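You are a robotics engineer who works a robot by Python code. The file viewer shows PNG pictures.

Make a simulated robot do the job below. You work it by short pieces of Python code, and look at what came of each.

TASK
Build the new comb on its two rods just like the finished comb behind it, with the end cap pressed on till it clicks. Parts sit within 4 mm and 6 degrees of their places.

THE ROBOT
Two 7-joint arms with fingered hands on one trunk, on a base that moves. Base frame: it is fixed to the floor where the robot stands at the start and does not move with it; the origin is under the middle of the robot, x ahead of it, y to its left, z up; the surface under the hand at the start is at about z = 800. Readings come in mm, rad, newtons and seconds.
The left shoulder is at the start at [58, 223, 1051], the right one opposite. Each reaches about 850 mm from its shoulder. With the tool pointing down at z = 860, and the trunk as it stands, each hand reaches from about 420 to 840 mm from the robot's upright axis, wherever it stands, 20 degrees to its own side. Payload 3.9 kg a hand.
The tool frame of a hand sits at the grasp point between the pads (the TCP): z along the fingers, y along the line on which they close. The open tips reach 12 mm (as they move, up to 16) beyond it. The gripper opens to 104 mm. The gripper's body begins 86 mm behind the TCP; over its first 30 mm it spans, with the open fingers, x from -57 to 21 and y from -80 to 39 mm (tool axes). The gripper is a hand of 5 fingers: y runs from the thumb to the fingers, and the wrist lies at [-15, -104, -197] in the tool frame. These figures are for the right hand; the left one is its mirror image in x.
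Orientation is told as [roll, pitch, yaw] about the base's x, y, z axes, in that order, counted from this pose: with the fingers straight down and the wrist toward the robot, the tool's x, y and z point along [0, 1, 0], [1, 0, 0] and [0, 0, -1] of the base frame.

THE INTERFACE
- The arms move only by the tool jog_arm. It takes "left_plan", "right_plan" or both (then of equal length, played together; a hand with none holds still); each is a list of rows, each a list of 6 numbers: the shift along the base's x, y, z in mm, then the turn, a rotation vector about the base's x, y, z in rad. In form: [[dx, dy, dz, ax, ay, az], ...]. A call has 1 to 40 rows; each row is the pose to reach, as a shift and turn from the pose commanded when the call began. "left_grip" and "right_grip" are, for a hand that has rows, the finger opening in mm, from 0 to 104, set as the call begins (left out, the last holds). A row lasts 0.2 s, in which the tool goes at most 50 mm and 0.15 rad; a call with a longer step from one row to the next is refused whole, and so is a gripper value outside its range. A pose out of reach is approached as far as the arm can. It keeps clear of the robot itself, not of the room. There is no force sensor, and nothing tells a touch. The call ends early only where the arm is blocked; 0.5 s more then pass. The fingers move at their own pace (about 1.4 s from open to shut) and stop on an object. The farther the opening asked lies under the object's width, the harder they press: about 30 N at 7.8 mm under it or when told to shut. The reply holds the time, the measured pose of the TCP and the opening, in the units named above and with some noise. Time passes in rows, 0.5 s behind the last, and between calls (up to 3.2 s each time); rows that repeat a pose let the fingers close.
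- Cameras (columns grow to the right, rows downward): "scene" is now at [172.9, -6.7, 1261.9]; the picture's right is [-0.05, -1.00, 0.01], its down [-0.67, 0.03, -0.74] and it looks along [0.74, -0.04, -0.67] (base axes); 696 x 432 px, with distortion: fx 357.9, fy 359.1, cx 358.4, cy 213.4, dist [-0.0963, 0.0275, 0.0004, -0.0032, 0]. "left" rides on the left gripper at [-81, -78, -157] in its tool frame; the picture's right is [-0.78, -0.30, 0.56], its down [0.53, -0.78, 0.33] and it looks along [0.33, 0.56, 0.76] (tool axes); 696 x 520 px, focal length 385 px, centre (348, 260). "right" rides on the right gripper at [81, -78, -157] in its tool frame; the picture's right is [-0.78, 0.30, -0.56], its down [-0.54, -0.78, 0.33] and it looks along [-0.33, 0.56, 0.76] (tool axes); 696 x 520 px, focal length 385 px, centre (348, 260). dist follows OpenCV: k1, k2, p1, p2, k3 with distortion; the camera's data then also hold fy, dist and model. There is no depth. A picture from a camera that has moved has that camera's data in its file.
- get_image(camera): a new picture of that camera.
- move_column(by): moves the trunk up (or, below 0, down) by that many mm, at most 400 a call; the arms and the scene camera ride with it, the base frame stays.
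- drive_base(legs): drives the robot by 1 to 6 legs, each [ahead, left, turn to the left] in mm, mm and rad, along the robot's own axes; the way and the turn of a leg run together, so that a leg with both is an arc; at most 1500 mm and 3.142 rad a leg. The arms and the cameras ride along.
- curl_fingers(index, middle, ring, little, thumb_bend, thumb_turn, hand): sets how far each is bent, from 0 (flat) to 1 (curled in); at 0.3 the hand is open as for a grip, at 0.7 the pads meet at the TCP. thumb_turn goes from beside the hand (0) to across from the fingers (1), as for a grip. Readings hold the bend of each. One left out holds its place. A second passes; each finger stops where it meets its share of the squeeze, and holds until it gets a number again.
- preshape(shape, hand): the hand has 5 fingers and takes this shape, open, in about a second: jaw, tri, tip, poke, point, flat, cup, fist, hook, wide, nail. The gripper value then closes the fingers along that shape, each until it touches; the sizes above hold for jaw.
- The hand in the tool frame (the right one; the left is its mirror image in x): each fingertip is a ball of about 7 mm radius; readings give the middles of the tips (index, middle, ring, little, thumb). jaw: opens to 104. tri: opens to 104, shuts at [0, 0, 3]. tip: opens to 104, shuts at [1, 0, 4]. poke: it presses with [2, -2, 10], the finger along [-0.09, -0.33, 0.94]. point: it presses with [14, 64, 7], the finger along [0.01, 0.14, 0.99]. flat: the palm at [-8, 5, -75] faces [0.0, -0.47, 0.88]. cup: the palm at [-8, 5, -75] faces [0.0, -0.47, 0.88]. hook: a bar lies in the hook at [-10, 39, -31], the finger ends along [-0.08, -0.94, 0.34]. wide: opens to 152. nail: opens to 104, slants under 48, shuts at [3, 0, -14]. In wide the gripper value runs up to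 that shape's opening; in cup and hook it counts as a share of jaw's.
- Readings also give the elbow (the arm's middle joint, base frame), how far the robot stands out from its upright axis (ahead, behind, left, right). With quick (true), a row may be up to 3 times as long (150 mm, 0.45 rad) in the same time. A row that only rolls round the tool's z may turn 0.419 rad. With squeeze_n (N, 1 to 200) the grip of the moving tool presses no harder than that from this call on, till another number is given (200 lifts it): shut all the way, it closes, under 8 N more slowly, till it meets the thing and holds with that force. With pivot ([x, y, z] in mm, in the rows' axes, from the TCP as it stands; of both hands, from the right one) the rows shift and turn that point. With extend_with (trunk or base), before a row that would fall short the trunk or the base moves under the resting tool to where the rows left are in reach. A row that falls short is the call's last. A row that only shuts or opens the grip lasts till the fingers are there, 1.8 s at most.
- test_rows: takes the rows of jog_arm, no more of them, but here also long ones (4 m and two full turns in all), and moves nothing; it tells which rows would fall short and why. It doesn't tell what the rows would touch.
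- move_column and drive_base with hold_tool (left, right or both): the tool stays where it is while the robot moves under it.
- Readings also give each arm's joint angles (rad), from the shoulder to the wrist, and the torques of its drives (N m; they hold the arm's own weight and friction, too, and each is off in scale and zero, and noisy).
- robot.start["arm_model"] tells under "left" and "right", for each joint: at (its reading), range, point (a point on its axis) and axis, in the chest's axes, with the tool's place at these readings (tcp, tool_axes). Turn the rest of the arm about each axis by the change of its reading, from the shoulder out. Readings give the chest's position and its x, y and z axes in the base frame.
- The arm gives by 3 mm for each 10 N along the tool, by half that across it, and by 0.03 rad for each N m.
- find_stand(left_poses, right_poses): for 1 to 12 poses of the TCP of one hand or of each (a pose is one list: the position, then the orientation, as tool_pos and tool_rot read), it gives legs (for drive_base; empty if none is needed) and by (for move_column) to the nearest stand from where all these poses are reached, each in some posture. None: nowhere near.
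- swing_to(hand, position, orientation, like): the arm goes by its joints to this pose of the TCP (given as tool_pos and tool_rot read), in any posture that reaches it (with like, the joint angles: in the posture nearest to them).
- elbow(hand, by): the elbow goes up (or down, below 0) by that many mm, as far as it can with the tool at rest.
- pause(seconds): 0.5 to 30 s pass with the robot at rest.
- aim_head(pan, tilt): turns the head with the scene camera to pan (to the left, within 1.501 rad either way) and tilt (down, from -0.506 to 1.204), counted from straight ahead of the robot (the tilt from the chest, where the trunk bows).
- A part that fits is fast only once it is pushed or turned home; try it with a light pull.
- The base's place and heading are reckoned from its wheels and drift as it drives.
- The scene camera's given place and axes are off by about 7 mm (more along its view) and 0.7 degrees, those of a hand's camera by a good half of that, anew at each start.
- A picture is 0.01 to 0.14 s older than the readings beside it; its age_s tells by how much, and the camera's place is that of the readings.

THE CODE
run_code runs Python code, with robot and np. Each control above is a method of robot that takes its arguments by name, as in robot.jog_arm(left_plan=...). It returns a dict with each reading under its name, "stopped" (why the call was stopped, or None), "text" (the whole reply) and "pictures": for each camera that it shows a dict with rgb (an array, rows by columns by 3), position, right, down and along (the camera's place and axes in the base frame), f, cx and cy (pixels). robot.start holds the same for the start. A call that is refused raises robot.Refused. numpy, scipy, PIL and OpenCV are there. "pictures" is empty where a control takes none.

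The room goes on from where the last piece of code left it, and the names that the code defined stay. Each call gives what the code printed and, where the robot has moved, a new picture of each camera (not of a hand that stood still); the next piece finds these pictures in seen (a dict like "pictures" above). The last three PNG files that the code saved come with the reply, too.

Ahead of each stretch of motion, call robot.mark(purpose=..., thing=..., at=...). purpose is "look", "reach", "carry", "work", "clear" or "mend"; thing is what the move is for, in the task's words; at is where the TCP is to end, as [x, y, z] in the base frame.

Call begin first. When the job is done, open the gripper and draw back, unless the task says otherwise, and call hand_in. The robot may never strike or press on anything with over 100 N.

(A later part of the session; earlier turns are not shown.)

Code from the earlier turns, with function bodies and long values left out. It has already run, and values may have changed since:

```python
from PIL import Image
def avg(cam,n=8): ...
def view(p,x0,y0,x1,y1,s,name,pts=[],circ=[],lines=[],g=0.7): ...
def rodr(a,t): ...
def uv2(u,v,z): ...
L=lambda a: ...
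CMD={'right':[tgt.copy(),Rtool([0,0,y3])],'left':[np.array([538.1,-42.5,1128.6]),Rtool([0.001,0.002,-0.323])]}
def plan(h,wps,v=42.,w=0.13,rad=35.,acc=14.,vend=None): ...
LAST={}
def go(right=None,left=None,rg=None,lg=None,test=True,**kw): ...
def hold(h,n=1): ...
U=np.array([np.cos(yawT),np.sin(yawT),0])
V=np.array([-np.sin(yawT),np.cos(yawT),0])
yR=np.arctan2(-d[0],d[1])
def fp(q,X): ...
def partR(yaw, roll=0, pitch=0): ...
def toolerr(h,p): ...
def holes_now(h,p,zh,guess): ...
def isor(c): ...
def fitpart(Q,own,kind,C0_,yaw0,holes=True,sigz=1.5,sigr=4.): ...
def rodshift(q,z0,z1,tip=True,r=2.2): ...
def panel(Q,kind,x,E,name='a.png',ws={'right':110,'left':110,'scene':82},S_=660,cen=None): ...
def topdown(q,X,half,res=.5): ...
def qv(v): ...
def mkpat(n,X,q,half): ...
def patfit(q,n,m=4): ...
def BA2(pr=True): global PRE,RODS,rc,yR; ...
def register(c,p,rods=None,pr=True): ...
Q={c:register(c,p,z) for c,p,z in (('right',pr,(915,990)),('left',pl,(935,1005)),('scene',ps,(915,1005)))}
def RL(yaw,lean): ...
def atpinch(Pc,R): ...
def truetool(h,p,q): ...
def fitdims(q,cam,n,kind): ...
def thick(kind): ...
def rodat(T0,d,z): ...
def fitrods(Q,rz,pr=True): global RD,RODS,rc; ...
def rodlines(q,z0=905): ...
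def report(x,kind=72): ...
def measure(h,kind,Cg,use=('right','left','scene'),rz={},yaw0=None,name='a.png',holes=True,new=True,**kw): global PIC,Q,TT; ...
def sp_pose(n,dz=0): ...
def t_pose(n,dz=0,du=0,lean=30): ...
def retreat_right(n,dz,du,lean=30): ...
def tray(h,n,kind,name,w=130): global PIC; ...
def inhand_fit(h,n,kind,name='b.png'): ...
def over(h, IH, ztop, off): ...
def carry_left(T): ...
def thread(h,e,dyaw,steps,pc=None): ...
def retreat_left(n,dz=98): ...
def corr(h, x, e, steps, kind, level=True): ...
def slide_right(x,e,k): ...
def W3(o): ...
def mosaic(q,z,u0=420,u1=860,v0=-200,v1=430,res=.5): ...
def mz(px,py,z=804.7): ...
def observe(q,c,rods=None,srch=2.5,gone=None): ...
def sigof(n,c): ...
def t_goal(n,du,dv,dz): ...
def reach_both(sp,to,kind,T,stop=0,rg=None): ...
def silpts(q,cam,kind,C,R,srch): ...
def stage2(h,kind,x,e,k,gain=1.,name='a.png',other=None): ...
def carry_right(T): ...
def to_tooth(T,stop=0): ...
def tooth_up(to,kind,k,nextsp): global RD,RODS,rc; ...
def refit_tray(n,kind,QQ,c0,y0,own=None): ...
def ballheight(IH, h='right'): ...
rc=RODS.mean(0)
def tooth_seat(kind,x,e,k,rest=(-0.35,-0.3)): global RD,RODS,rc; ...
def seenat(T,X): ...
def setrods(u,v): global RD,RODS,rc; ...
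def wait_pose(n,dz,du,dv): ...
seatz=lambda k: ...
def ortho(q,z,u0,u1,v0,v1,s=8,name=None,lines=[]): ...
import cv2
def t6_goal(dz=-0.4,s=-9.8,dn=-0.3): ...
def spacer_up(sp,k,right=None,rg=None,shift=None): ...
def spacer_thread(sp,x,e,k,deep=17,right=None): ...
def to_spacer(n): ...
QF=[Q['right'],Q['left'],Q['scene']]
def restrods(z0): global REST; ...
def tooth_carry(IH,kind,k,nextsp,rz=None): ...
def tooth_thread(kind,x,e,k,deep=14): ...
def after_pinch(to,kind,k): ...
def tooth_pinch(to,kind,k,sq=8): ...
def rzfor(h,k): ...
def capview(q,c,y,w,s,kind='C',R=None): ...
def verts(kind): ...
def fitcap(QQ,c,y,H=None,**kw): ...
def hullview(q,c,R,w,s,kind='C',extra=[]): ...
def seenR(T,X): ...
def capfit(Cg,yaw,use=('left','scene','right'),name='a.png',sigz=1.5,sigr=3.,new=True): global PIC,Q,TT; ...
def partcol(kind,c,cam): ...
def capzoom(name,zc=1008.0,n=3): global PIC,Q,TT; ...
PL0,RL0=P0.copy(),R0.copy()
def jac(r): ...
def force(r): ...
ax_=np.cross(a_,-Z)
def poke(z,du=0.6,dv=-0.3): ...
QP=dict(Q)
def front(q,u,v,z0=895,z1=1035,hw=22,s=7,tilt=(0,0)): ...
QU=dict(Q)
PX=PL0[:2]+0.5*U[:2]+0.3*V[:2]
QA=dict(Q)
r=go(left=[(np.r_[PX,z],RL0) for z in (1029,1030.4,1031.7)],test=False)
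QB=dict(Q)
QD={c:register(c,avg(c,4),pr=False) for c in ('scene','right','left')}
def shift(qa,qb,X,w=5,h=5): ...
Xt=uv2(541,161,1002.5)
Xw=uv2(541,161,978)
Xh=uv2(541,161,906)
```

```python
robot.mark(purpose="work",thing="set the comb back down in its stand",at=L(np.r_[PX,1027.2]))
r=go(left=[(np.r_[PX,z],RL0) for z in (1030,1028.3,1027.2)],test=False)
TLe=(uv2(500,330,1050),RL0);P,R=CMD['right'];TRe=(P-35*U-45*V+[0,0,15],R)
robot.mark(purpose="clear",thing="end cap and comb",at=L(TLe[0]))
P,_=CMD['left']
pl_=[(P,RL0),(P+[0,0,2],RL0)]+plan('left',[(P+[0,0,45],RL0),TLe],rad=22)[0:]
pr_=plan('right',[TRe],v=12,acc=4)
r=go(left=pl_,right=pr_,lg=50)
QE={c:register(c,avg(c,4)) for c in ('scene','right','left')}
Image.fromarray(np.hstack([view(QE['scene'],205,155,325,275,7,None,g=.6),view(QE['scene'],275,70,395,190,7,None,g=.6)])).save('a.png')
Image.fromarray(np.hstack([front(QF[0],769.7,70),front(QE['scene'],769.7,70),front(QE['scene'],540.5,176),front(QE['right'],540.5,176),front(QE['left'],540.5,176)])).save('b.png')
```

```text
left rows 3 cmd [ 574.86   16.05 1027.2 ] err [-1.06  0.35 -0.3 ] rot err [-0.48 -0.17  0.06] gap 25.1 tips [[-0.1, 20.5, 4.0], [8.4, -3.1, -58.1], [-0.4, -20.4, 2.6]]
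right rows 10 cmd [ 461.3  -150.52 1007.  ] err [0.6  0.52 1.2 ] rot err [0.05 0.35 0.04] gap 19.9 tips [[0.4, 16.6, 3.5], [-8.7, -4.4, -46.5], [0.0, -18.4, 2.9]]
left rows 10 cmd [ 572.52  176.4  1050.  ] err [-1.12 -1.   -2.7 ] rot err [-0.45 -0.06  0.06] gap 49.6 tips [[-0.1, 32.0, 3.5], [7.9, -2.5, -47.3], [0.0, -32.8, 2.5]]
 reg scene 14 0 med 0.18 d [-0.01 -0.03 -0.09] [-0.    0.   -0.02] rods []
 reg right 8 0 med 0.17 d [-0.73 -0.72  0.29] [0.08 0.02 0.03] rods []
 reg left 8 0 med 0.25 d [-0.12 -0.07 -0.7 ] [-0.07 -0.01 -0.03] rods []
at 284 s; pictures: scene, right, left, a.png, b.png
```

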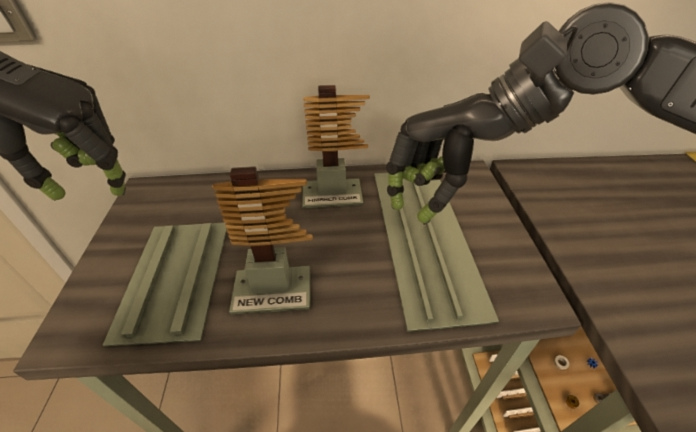

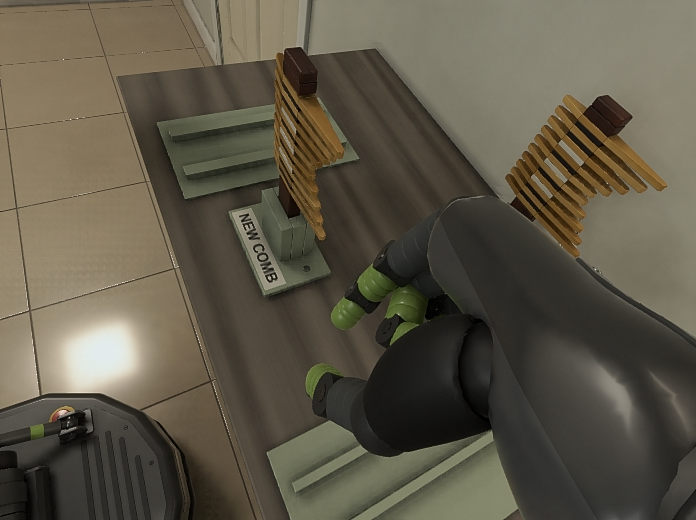

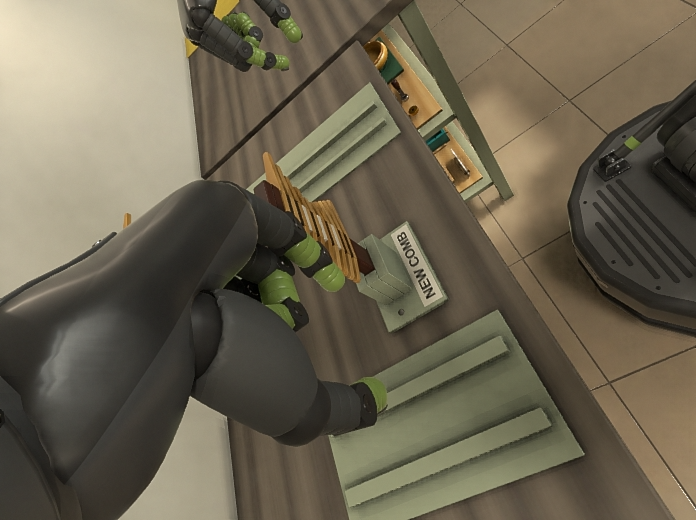

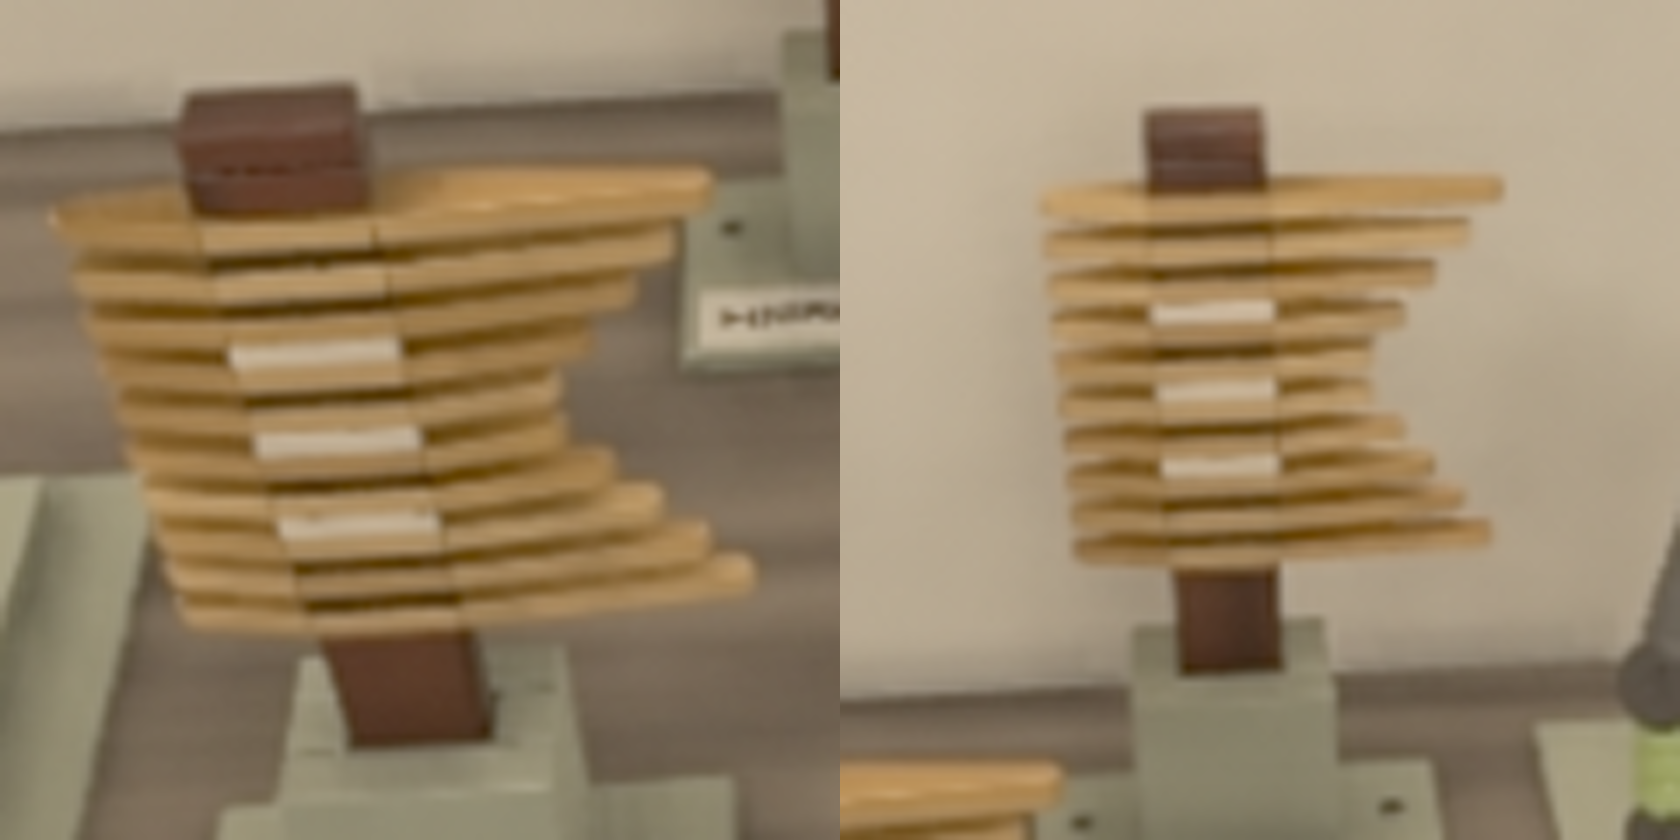

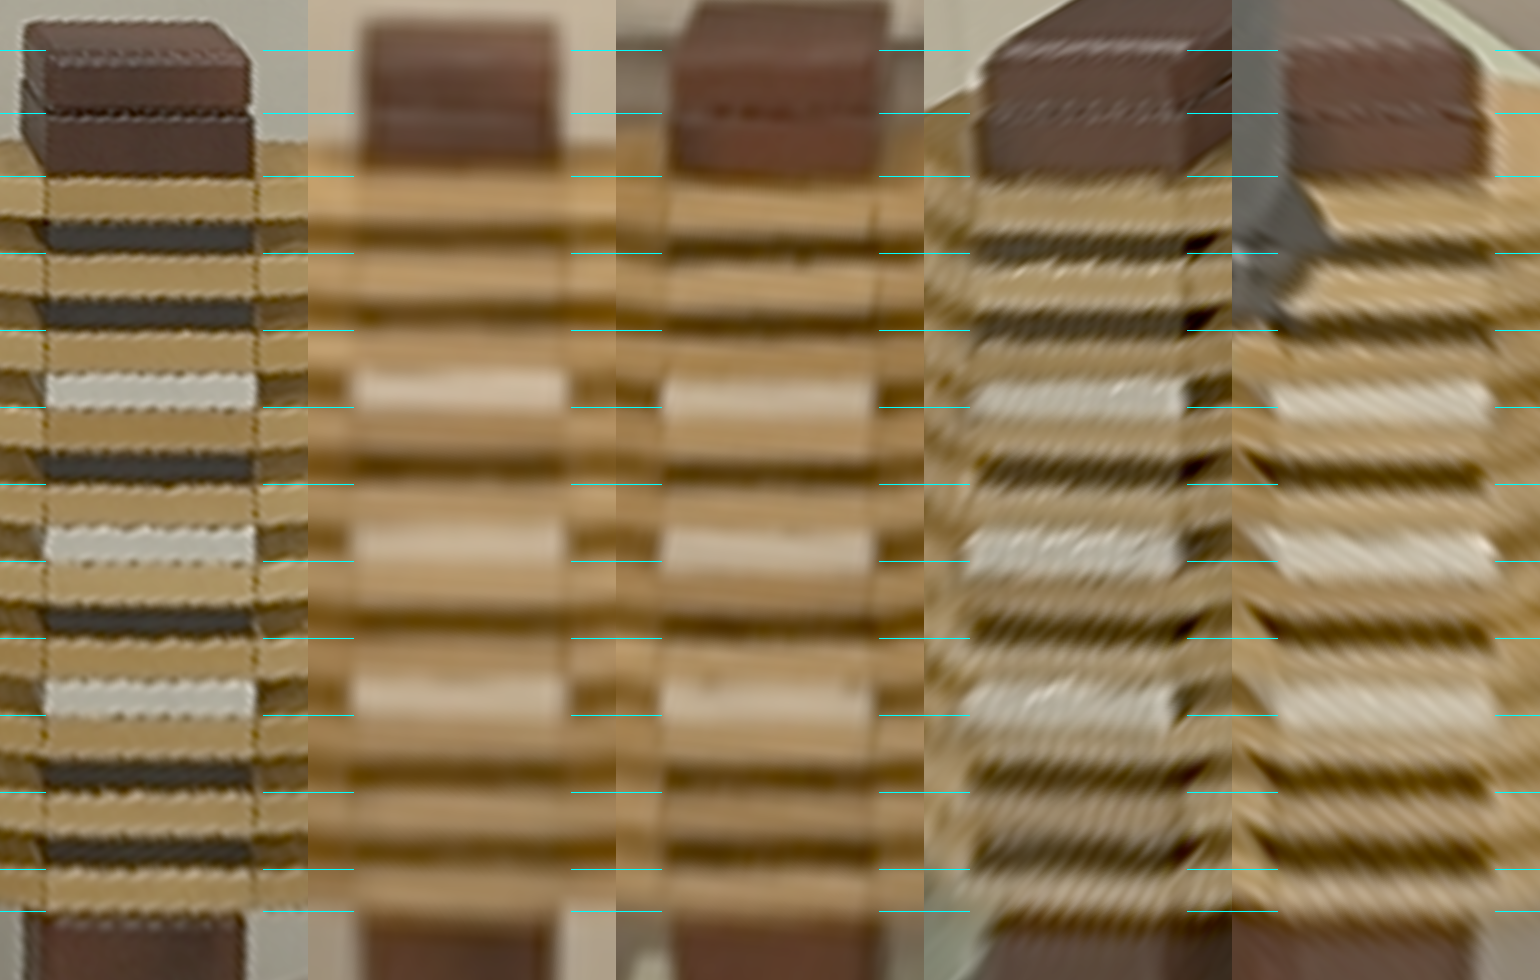

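```python
kinds=[72,64,56,48,40,40,48,56,64,72];ims=[]
for c,box,s in (('scene',(205,155,325,275),7),('right',(240,40,450,250),4)):
    q=QE[c];ls=[]
    for k,kd in enumerate(kinds):
        cc=np.r_[rc[:2],910.6+10.8*k];R=partR(yR)
        for xe in (40,-kd): ls.append(fp(q,cc+np.array([[xe,2.5,0],[xe,-2.5,0],[xe,-2.5,-6],[xe,2.5,-6],[xe,2.5,0]])@R.T))
    ims.append(view(q,*box,s,None,lines=ls,g=.6))
Image.fromarray(np.hstack(ims)).save('a.png')
```

```text
at 284 s; pictures: a.png
```

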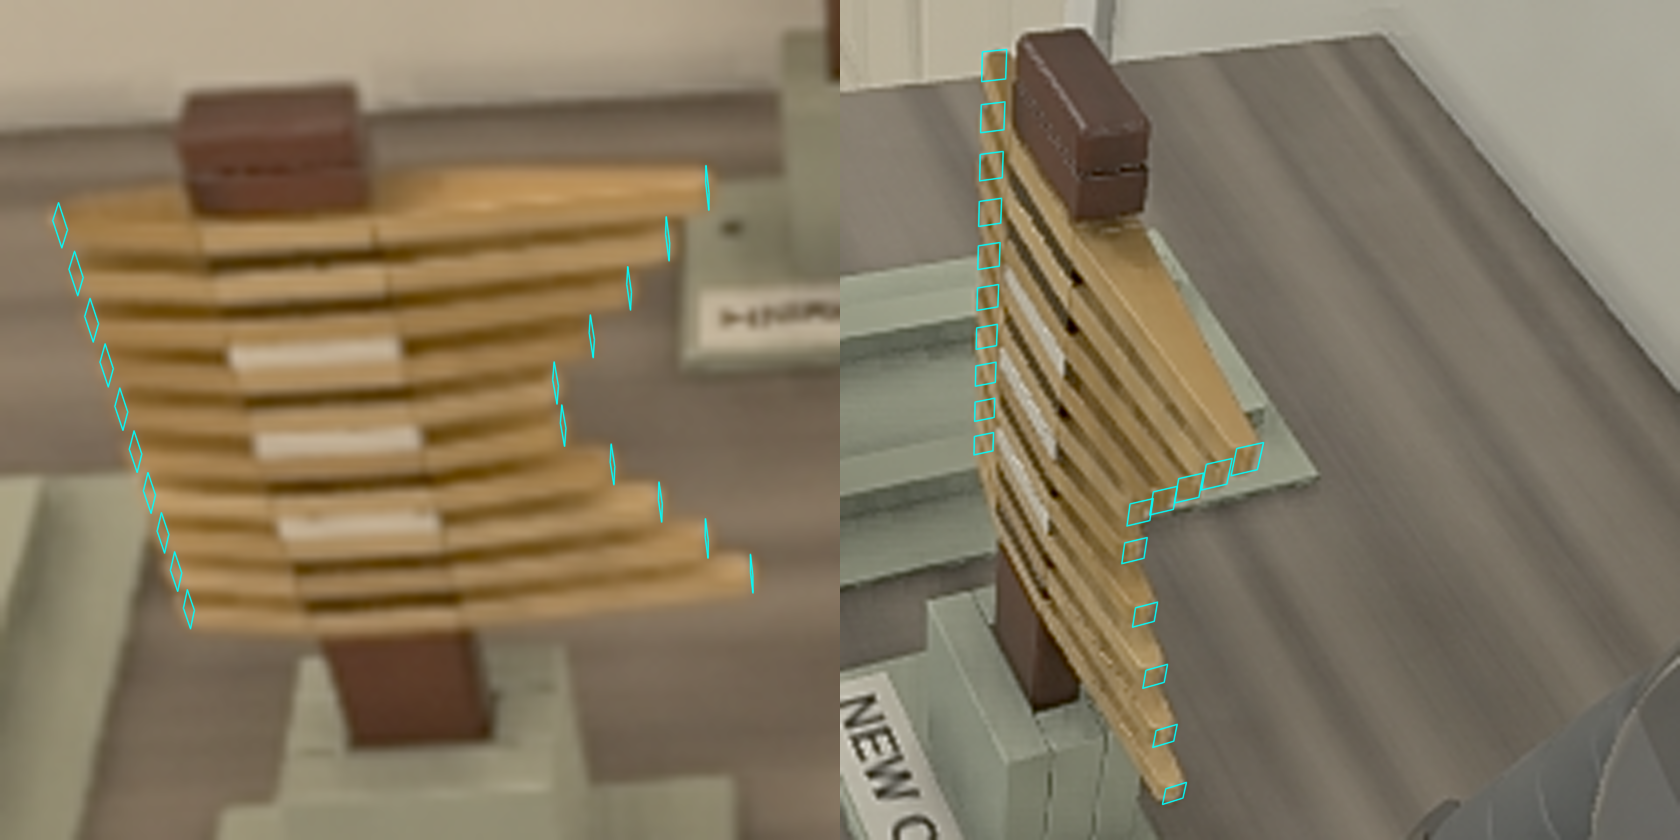

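Request:
hand_in()

```text
Handed in.
```

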